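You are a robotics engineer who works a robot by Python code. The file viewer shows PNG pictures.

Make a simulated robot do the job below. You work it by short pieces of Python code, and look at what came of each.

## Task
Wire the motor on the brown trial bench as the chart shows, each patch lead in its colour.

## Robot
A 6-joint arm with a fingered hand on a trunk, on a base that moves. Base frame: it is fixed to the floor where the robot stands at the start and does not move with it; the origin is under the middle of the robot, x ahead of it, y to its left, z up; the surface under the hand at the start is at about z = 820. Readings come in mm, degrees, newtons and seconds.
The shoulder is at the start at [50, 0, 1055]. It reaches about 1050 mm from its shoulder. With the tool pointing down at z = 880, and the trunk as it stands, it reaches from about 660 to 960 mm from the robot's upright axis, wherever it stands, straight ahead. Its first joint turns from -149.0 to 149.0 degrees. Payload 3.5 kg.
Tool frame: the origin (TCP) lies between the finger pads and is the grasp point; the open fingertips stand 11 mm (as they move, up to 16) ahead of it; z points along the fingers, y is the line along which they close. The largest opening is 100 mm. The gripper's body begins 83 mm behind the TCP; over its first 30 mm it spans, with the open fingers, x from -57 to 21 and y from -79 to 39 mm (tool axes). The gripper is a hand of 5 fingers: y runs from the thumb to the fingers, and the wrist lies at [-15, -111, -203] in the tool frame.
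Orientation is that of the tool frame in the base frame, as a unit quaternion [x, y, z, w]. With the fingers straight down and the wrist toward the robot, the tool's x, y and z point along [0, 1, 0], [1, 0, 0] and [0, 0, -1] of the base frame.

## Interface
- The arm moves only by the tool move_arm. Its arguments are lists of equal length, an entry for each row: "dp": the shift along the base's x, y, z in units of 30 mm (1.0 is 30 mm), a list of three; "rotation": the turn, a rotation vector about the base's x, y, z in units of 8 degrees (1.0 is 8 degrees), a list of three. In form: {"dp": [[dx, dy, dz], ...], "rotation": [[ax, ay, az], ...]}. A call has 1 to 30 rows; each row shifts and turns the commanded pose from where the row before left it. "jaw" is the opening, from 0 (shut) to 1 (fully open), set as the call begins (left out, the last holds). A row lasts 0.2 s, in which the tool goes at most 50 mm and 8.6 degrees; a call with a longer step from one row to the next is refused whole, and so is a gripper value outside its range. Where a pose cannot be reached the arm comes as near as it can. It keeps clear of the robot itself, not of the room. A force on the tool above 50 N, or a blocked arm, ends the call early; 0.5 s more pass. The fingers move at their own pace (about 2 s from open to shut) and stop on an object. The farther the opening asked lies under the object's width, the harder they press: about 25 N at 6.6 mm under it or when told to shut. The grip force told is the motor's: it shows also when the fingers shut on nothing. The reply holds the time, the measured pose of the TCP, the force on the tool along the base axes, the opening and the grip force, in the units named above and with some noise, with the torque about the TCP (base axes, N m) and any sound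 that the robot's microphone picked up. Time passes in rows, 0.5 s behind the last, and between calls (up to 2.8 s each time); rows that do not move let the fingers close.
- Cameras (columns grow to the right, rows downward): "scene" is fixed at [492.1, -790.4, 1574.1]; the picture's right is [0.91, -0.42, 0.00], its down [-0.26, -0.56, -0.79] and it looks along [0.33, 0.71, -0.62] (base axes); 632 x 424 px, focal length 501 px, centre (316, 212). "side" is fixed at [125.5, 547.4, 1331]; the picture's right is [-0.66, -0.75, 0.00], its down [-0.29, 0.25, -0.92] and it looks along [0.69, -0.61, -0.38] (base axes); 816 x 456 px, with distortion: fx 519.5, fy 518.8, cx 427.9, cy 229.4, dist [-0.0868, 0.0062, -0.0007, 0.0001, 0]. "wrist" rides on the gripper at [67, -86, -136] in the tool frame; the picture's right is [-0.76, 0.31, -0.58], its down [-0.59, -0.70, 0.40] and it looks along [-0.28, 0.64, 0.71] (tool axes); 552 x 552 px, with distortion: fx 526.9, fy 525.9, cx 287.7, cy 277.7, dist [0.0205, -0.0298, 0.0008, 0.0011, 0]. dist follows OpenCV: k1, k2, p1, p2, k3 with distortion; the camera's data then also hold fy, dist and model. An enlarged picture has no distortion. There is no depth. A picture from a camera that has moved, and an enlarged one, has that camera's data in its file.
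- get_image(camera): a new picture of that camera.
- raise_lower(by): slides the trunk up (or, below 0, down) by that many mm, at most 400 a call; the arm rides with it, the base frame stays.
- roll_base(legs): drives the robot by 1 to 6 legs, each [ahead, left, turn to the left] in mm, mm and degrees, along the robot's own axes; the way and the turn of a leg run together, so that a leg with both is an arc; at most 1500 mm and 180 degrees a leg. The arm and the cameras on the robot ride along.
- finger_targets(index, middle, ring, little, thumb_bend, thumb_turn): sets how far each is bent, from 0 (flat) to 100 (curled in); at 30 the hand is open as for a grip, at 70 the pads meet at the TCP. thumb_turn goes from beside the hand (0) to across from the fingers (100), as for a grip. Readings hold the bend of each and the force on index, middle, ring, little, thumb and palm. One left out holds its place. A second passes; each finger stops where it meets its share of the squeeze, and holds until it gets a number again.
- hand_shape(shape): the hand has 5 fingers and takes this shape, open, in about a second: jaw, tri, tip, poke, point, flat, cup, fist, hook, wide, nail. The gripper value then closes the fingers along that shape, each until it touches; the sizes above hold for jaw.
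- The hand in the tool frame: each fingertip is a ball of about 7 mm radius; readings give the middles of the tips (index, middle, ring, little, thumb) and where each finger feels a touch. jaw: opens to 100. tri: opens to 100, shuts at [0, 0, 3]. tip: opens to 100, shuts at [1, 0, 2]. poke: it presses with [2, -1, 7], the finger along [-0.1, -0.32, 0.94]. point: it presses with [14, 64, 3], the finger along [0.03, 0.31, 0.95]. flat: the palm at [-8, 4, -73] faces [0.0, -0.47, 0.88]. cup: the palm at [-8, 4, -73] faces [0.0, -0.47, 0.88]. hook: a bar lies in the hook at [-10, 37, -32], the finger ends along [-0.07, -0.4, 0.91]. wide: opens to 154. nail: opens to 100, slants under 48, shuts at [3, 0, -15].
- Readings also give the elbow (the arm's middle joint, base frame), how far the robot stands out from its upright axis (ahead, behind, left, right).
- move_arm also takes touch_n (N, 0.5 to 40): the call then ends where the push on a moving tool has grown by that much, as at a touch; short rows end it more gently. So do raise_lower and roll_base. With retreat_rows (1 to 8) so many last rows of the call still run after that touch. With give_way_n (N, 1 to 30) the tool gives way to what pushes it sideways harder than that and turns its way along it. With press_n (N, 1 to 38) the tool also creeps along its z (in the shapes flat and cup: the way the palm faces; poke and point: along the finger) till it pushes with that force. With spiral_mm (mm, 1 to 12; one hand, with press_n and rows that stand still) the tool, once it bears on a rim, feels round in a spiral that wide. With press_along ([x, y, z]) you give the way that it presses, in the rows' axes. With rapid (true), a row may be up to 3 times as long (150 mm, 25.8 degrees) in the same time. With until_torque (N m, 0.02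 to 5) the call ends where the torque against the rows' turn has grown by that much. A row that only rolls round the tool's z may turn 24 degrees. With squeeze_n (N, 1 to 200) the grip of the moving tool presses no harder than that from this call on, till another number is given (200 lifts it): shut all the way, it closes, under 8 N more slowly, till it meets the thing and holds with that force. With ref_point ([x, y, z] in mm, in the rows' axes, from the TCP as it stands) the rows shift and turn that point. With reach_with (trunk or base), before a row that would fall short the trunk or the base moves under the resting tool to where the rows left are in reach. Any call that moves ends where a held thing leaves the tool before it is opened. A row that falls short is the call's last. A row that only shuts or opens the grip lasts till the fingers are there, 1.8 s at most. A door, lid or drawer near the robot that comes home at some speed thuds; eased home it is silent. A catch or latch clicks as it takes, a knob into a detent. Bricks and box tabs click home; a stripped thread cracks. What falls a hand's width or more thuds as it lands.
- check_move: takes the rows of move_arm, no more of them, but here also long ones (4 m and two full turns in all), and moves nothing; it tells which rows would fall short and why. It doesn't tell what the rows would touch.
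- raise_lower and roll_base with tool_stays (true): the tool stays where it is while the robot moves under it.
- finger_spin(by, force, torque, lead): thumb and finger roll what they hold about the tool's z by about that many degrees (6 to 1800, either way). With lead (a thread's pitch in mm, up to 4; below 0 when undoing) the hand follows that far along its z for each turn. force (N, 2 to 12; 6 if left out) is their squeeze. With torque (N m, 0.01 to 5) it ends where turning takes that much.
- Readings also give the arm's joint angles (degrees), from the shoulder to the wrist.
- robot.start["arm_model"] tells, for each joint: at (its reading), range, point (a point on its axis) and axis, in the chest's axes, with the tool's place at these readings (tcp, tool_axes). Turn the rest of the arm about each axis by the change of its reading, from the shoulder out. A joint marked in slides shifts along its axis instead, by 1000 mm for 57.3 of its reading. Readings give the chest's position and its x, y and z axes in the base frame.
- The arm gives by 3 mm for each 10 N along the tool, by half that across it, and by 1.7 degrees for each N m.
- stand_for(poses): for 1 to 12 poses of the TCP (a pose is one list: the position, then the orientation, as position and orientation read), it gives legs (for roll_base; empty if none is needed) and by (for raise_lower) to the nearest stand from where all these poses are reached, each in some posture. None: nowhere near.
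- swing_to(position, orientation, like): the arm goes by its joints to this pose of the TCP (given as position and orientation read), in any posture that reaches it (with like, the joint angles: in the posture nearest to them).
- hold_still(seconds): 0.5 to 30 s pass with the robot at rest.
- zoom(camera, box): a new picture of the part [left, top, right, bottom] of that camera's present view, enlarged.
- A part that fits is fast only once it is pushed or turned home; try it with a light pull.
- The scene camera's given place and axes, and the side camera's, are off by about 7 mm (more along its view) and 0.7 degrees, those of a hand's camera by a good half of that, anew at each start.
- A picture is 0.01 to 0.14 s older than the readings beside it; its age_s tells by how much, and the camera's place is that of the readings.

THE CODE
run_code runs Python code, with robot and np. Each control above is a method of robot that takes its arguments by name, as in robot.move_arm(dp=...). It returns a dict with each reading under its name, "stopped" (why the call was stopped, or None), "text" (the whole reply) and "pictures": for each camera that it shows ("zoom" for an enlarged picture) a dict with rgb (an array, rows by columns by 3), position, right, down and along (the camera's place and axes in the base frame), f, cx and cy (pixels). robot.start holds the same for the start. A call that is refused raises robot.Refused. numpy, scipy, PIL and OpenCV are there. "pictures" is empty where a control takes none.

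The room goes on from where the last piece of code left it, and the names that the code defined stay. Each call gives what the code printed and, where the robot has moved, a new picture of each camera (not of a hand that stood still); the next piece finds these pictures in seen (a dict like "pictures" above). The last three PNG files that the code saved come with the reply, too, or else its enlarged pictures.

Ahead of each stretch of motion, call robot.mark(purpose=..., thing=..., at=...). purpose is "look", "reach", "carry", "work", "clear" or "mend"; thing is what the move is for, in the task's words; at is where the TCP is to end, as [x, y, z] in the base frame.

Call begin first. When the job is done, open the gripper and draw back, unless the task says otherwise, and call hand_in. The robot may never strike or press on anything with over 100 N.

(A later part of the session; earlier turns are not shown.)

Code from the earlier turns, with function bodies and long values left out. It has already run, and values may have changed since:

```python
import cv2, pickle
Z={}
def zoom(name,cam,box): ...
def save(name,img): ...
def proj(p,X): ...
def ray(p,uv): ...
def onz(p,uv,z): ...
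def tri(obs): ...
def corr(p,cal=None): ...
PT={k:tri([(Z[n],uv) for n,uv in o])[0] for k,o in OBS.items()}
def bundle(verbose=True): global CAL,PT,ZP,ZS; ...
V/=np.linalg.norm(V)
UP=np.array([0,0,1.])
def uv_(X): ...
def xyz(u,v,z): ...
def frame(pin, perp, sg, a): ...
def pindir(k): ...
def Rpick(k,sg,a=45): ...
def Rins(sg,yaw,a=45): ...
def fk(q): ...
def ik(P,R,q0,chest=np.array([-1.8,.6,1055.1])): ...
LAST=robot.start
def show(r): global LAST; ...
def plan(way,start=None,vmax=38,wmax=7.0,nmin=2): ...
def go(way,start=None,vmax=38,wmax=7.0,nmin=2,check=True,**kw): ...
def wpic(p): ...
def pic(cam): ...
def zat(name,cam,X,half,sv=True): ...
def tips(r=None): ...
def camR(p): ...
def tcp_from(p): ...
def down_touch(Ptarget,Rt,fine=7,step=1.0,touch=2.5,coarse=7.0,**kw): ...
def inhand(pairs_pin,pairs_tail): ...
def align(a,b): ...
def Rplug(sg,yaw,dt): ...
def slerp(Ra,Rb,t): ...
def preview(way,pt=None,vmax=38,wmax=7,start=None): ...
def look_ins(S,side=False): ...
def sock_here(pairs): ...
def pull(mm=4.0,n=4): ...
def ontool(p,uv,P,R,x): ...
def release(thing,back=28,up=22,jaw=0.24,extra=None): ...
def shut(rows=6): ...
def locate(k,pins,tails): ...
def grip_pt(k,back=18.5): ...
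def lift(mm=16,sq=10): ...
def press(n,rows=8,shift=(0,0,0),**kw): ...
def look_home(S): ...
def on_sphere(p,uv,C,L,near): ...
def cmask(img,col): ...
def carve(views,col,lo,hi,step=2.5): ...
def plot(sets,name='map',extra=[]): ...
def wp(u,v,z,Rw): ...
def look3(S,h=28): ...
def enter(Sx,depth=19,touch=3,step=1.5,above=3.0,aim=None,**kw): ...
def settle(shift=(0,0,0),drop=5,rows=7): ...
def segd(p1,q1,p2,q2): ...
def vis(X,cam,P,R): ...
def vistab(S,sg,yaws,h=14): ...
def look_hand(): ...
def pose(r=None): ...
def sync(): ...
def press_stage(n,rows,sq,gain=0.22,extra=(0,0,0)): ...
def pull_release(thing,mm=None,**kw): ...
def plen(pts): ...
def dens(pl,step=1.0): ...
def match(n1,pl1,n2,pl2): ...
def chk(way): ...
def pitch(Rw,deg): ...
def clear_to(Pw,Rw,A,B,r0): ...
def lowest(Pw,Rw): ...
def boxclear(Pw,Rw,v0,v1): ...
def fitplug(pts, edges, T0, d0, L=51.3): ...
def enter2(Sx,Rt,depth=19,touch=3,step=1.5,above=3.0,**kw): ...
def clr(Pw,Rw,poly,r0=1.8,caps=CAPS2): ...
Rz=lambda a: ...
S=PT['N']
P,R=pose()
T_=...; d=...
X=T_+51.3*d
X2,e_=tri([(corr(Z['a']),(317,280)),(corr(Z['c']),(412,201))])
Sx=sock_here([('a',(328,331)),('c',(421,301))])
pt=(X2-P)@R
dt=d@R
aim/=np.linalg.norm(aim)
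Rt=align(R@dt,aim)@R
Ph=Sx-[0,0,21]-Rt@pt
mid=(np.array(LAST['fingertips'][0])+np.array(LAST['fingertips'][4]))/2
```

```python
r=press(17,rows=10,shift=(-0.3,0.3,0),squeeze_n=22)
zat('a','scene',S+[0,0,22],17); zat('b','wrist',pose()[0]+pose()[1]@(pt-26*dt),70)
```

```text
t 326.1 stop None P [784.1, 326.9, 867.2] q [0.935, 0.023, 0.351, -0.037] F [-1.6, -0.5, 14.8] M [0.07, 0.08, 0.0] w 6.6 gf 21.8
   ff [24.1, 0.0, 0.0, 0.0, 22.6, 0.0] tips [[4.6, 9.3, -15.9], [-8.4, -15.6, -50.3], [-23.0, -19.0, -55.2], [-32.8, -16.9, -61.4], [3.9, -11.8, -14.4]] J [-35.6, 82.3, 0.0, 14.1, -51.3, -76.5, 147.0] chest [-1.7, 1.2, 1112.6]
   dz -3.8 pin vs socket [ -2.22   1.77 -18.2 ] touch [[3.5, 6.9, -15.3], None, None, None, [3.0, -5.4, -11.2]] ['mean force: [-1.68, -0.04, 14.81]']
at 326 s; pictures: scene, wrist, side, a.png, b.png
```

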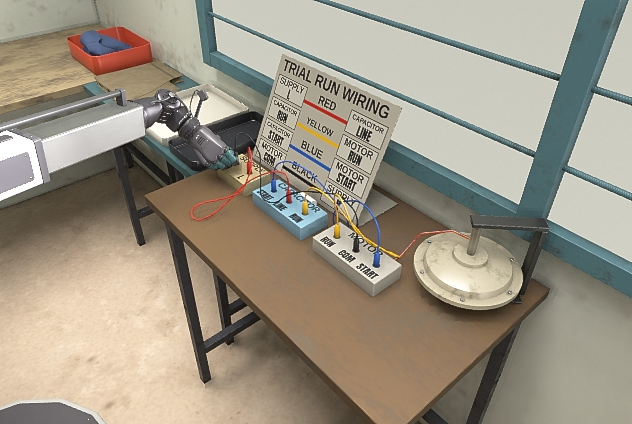

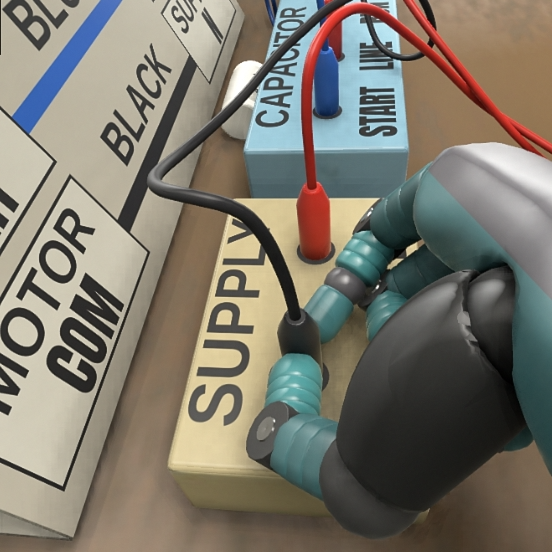

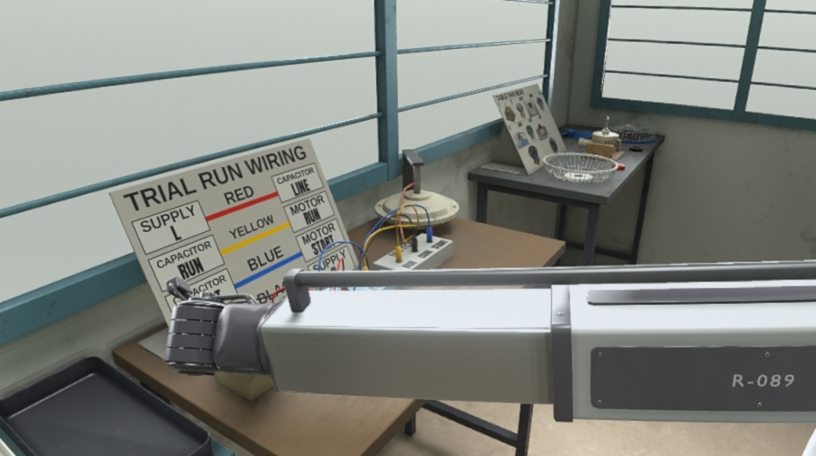

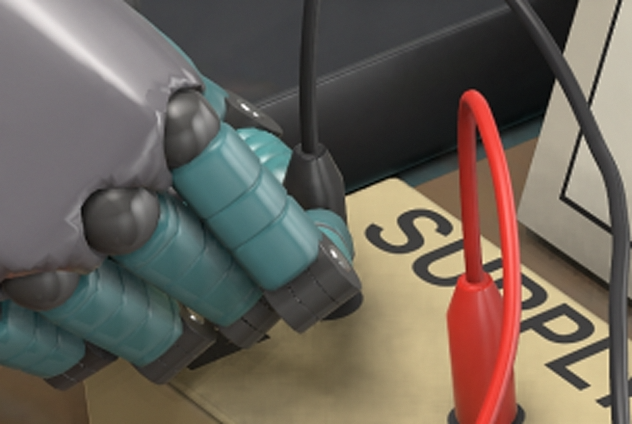

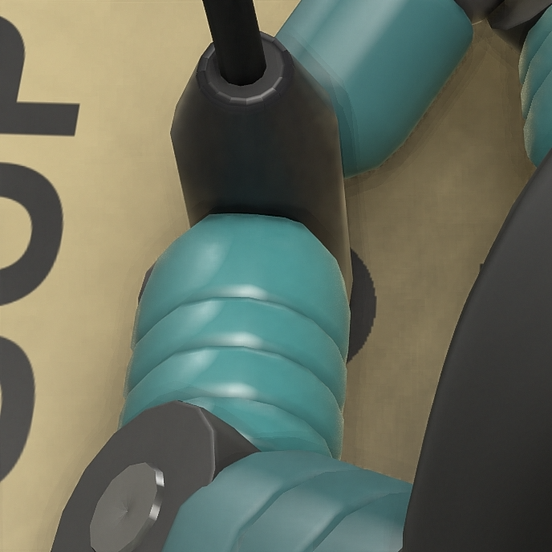

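```python
print(proj(corr(Z['a']),[Sx,Sx+[0,0,33.4]]))
r=press(20,rows=8,shift=(-0.6,0,0),squeeze_n=25)
zat('a','scene',S+[0,0,22],17); zat('b','wrist',pose()[0]+pose()[1]@(pt-26*dt),70)
```

```text
[[324.37 298.19]
 [310.27 164.41]]
t 328.1 stop None P [783.5, 326.5, 861.4] q [0.935, 0.024, 0.351, -0.037] F [-3.5, -1.5, 18.0] M [0.05, 0.02, -0.02] w 6.5 gf 24.8
   ff [28.3, 0.1, 0.0, 0.0, 27.4, 0.0] tips [[5.8, 9.7, -16.7], [-8.4, -15.6, -50.3], [-23.0, -19.0, -55.2], [-32.8, -16.9, -61.4], [7.1, -11.0, -14.1]] J [-35.6, 81.8, 0.0, 14.1, -51.5, -76.3, 147.4] chest [-2.2, 0.7, 1112.1]
   dz -5.8 pin vs socket [ -2.91   1.53 -24.  ] touch [[4.3, 6.7, -12.7], None, None, None, [4.5, -6.3, -10.9]] ['mean force: [-2.84, -0.86, 18.24]', 'heard: snap']
at 328 s; pictures: scene, wrist, side, a.png, b.png
```

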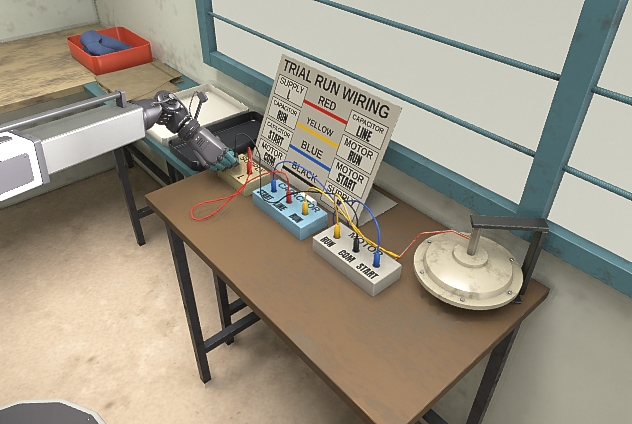

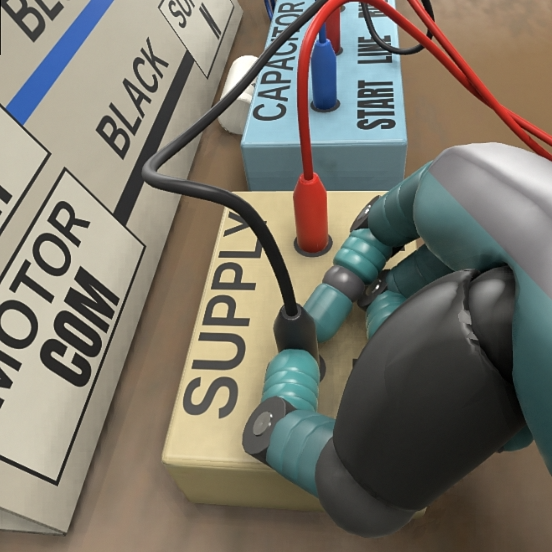

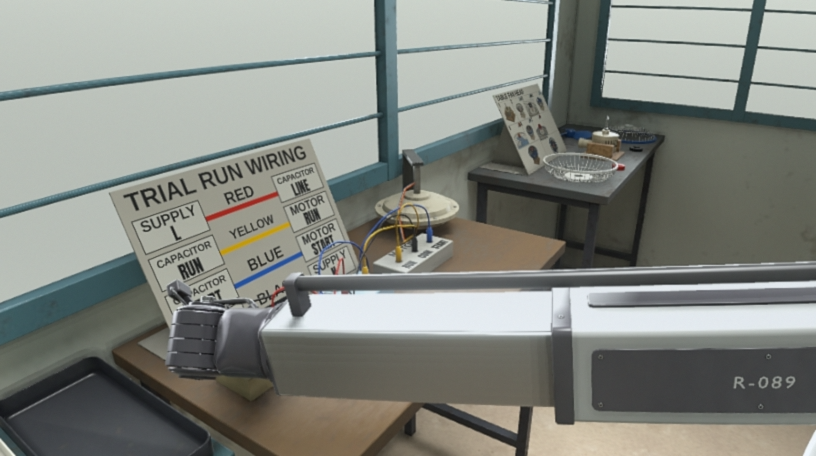

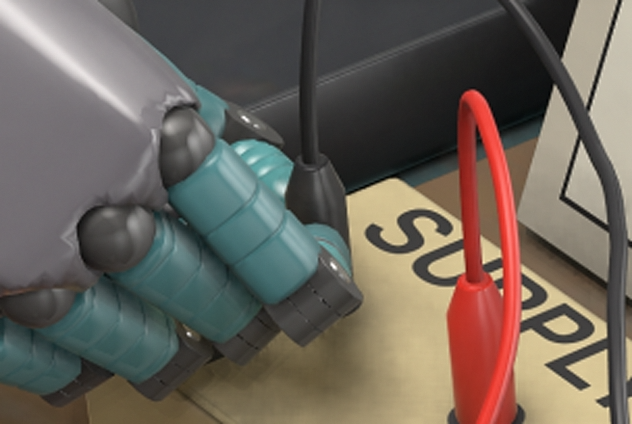

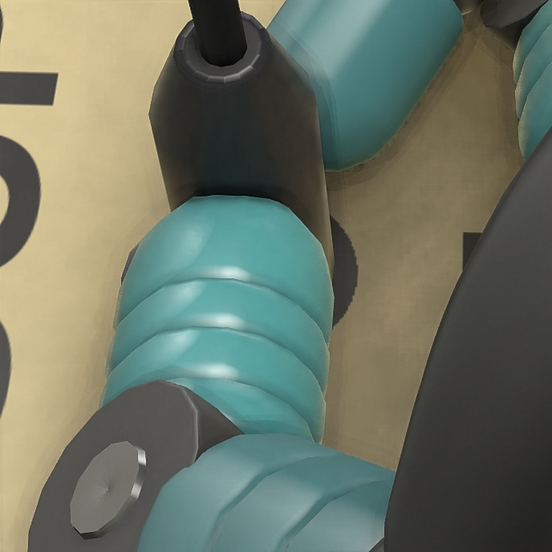

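```python
robot.mark(purpose='work',thing='light pull on the black plug in SUPPLY N',at=(pose()[0]+[0,0,4]).tolist())
z0=pose()[0][2]; r=pull(11.5,6); mf=r.get('mean force',r['ft_force']); print(mf, r.get('touch'))
zat('a','scene',S+[0,0,22],17)
```

```text
t 330.0 stop None P [784.5, 326.4, 863.4] q [0.936, 0.023, 0.349, -0.038] F [-4.0, -0.5, -3.9] M [0.07, -0.07, -0.01] w 5.2 gf 24.7
   ff [22.2, 0.1, 0.1, 0.0, 20.6, 0.0] tips [[3.3, 10.0, -16.2], [-8.4, -15.6, -50.3], [-23.0, -19.0, -55.2], [-32.8, -16.9, -61.4], [3.9, -10.7, -14.2]] J [-35.6, 82.2, 0.0, 14.0, -51.2, -76.5, 147.2] chest [-0.4, 2.3, 1110.7]
   dz 2.0 ['mean force: [-4.61, -0.7, -3.16]']
[-4.61, -0.7, -3.16] [[5.7, 5.7, -13.8], None, None, None, [2.6, -6.1, -10.9]]
at 330 s; pictures: scene, wrist, side, a.png
```

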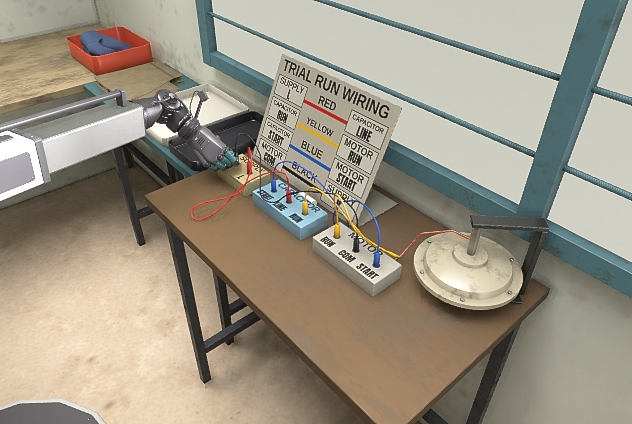

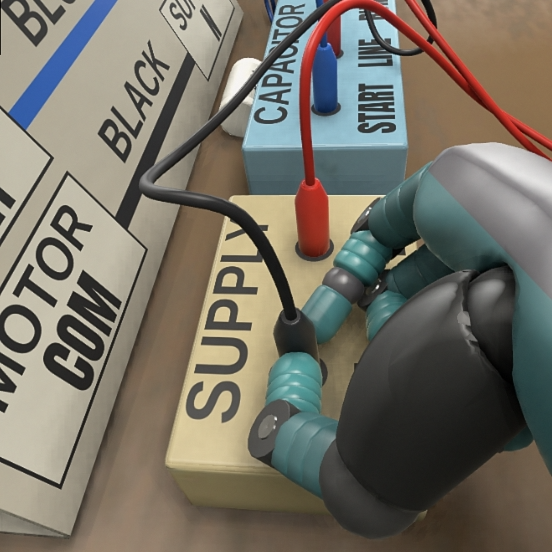

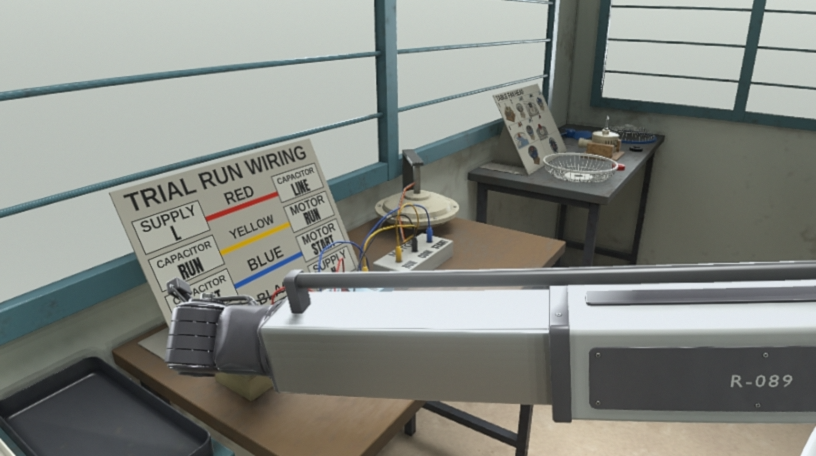

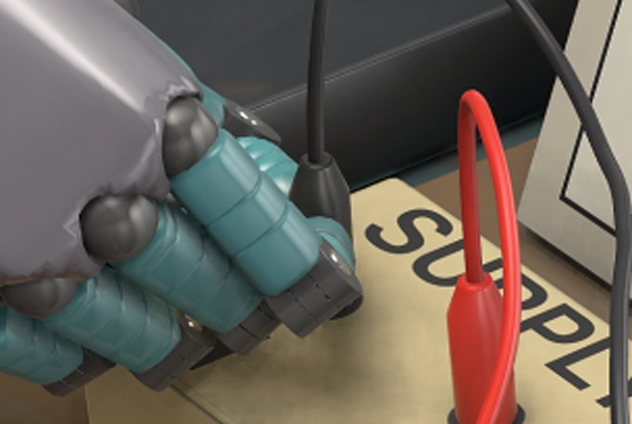

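```python
release('black patch lead plug in SUPPLY N',back=34,up=28,jaw=0.22)
P,R=pose()
way=[wp(765,104,965,R),wp(715,95,1070,R)]
robot.mark(purpose='clear',thing='draw back from the wired bench',at=way[-1][0].tolist())
dp_,dr_=plan(way,None,30,7); print(robot.check_move(dp=dp_,rotation=dr_)['text'].split('\n')[0])
zat('a','scene',S+[0,0,22],17); zat('b','wrist',S+[0,0,15],100)
```

```text
t 333.1 stop None P [751.0, 322.5, 893.8] q [0.936, 0.023, 0.35, -0.037] F [0.1, -0.1, -0.4] M [0.0, 0.01, -0.01] w 22.5 gf 0.1
   ff [0.0, 0.0, 0.1, 0.1, 0.0, 0.0] tips [[3.5, 18.7, -14.1], [-9.6, -12.3, -31.9], [-23.8, -17.4, -40.8], [-34.1, -16.0, -48.4], [3.3, -18.9, -14.6]] J [-36.9, 84.3, 0.0, 12.2, -51.0, -78.8, 146.3] chest [-0.3, 2.3, 1110.7]
every row is in reach
at 333 s; pictures: scene, wrist, side, a.png, b.png
```

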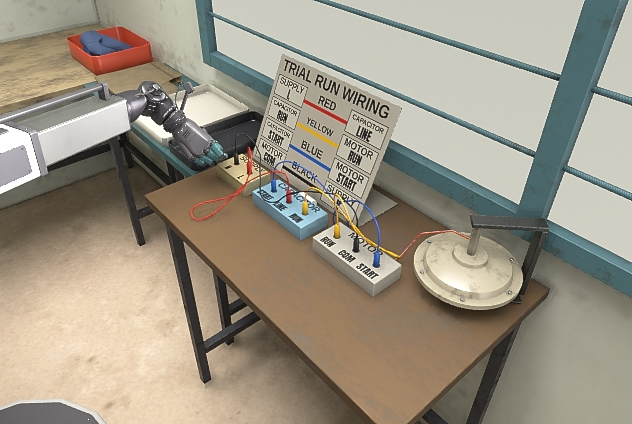

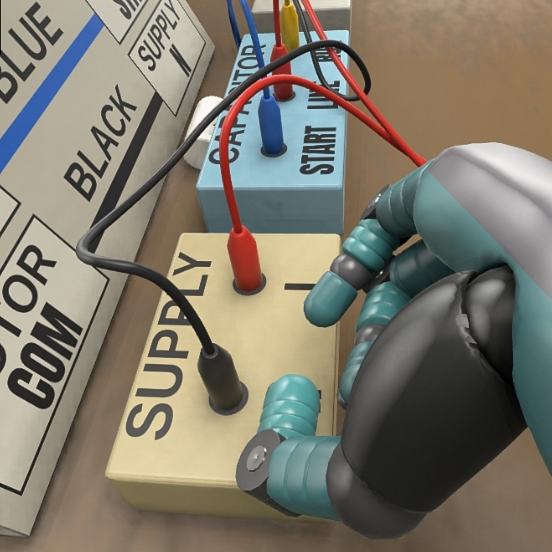

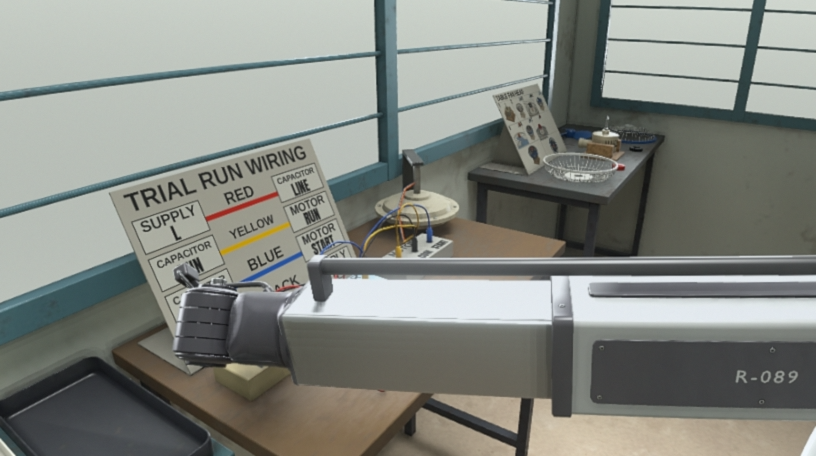

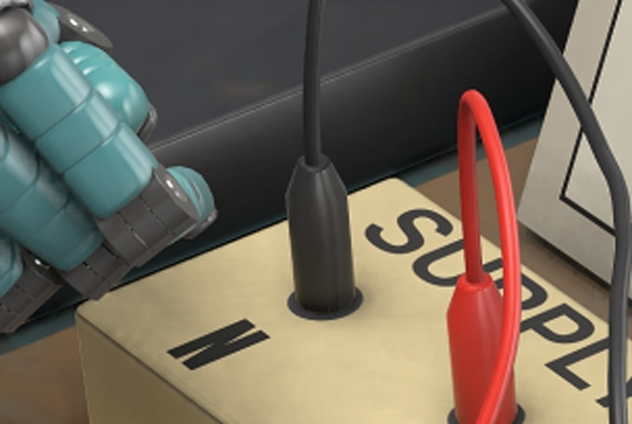

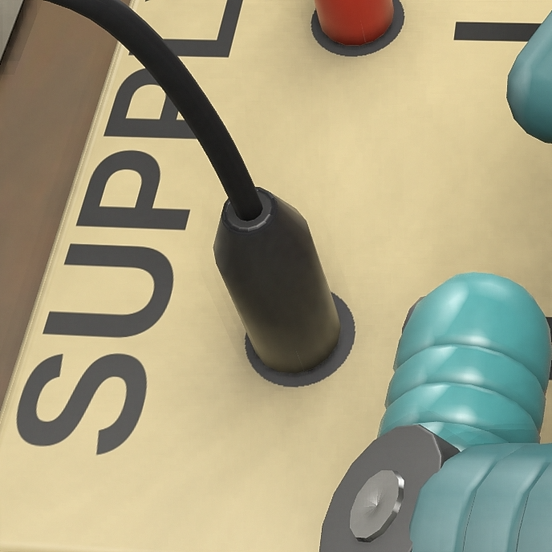

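```python
r=go(way,vmax=28,wmax=7,jaw=1.0,squeeze_n=200)
zat('a','scene',xyz(840,-30,880),36); zat('b','scene',xyz(840,-310,880),42); zat('c','scene',xyz(900,-170,930),100)
```

```text
t 335.3 stop None P [667.6, 290.2, 1057.0] q [0.936, 0.023, 0.35, -0.037] F [0.0, 0.8, 0.5] M [0.01, -0.02, 0.02] w 99.7 gf 0.0
   ff [0.0, 0.0, 0.1, 0.1, 0.0, 0.0] tips [[0.4, 54.6, 0.2], [-9.6, -12.3, -31.9], [-23.8, -17.4, -40.8], [-34.1, -16.0, -48.4], [0.4, -58.3, 2.9]] J [-39.3, 98.9, 0.0, 7.5, -50.0, -90.0, 136.4] chest [-0.5, 2.2, 1110.7]
   rows 9 err [ 0.46 -1.2  -0.37] [0. 0. 0.]
at 335 s; pictures: scene, wrist, side, a.png, b.png, c.png
```

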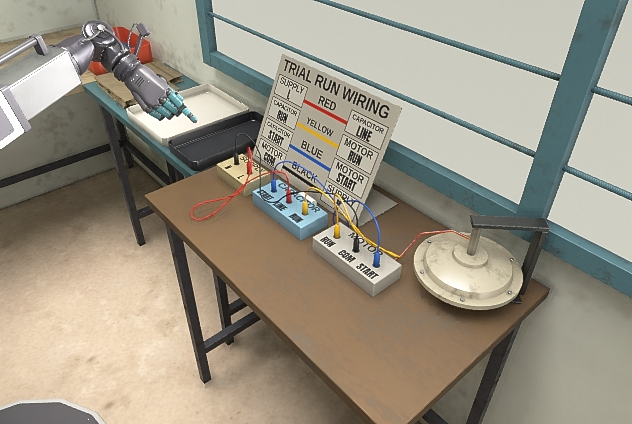

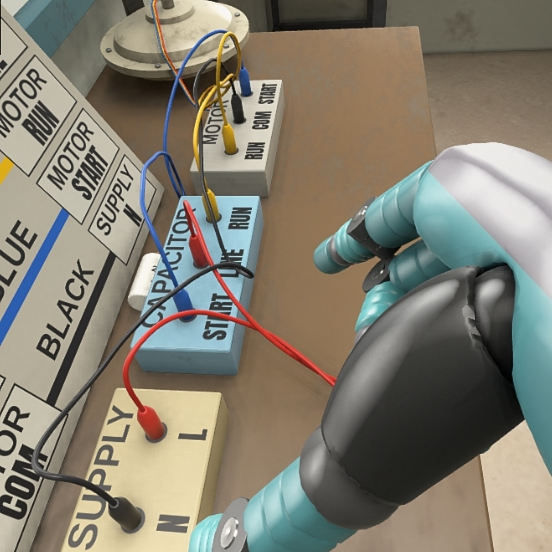

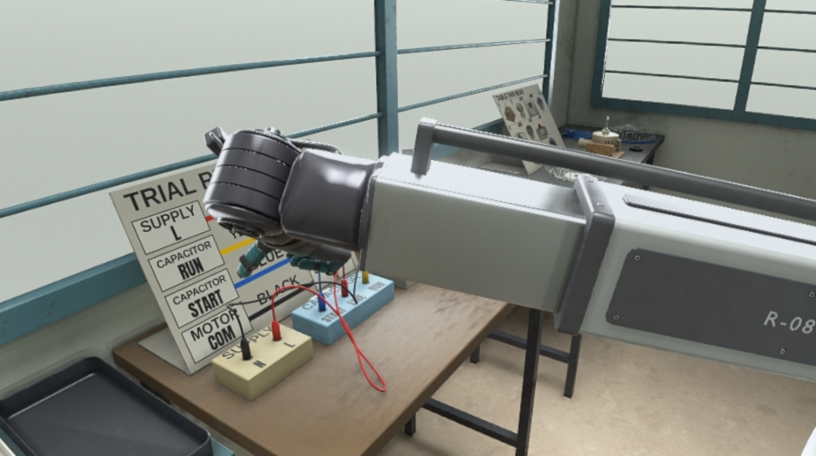

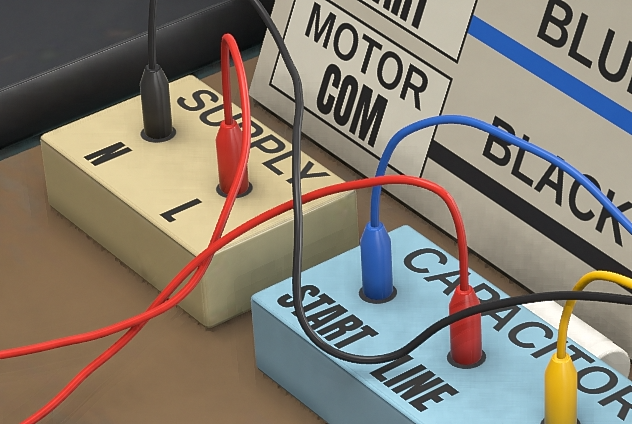

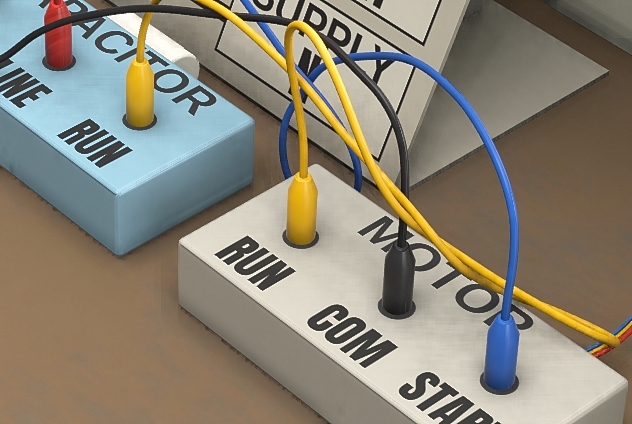

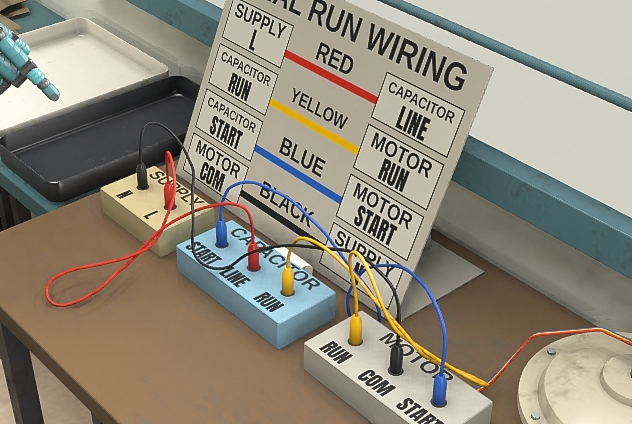

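```python
tiles=[]
for k in ['N','L','cSTART','cLINE','cRUN','mRUN','mCOM','mSTART']:
    p=zat('t','scene',PT[k]+[0,0,17],14,sv=False); im=np.ascontiguousarray(p['rgb']).copy()
    for X in (PT[k],PT[k]+[0,0,33.5]):
        x,y=proj(corr(p),[X])[0]; cv2.line(im,(int(x)-75,int(y)),(int(x)-55,int(y)),(255,0,255),2); cv2.line(im,(int(x)+55,int(y)),(int(x)+75,int(y)),(255,0,255),2)
    im=im[60:380,216:416].copy(); cv2.putText(im,k,(5,20),cv2.FONT_HERSHEY_SIMPLEX,0.6,(255,255,255),2); tiles.append(im)
save('tiles',np.hstack(tiles))
now,_=pic('scene'); a=robot.start['pictures']['scene']['rgb']
save('cmp',np.hstack([a,now['rgb'],((a.astype(int)+now['rgb'])//2).astype(np.uint8)]))
```

```text
at 335 s; pictures: tiles.png, cmp.png
```

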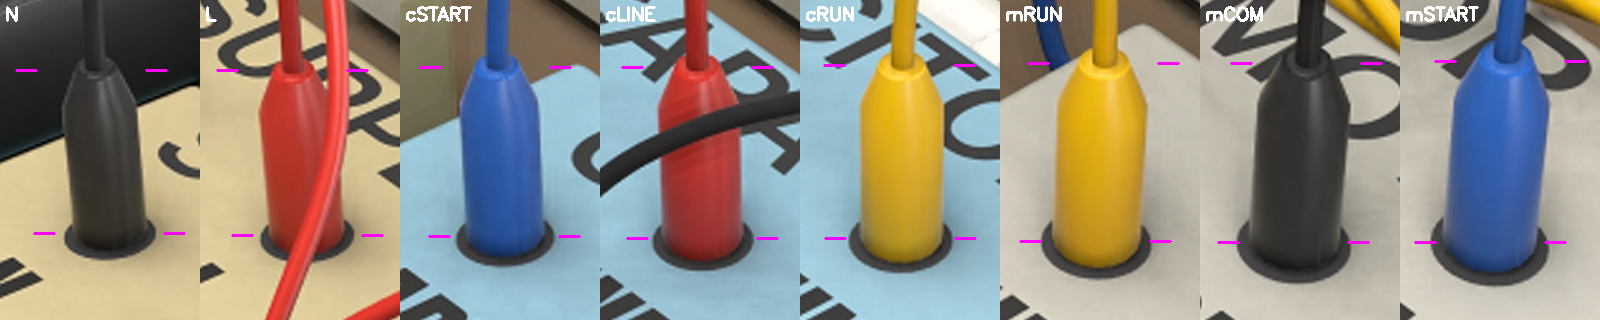

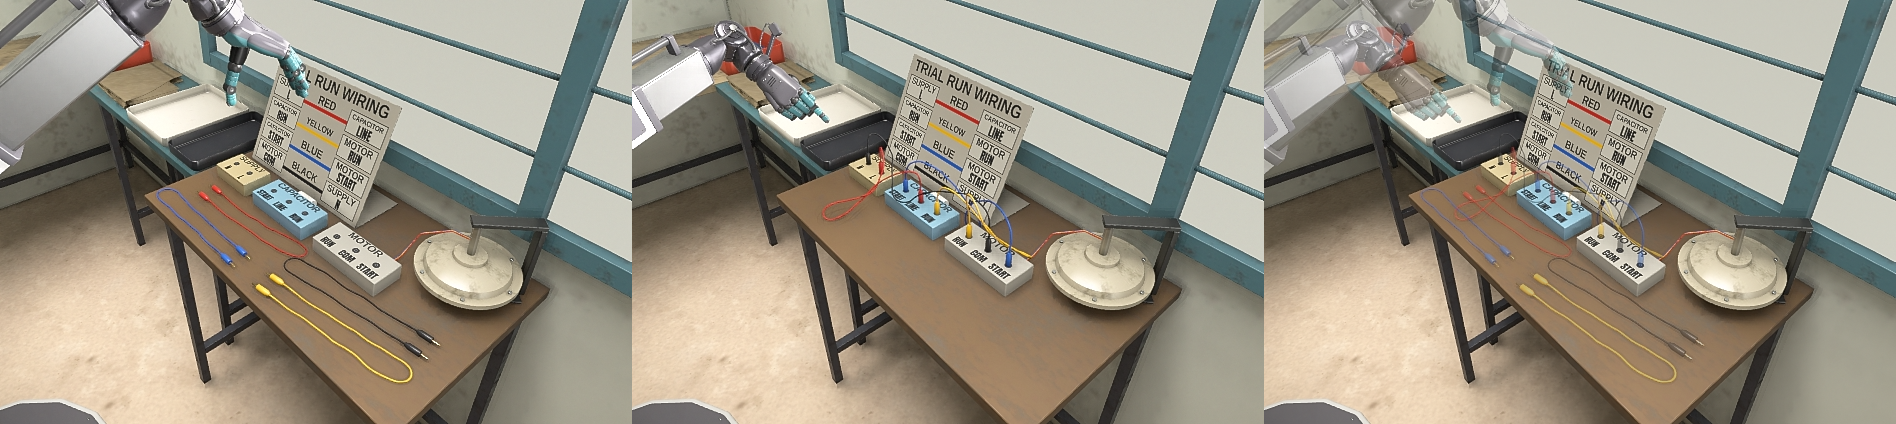

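Request:
hand_in()

```text
Handed in.
```

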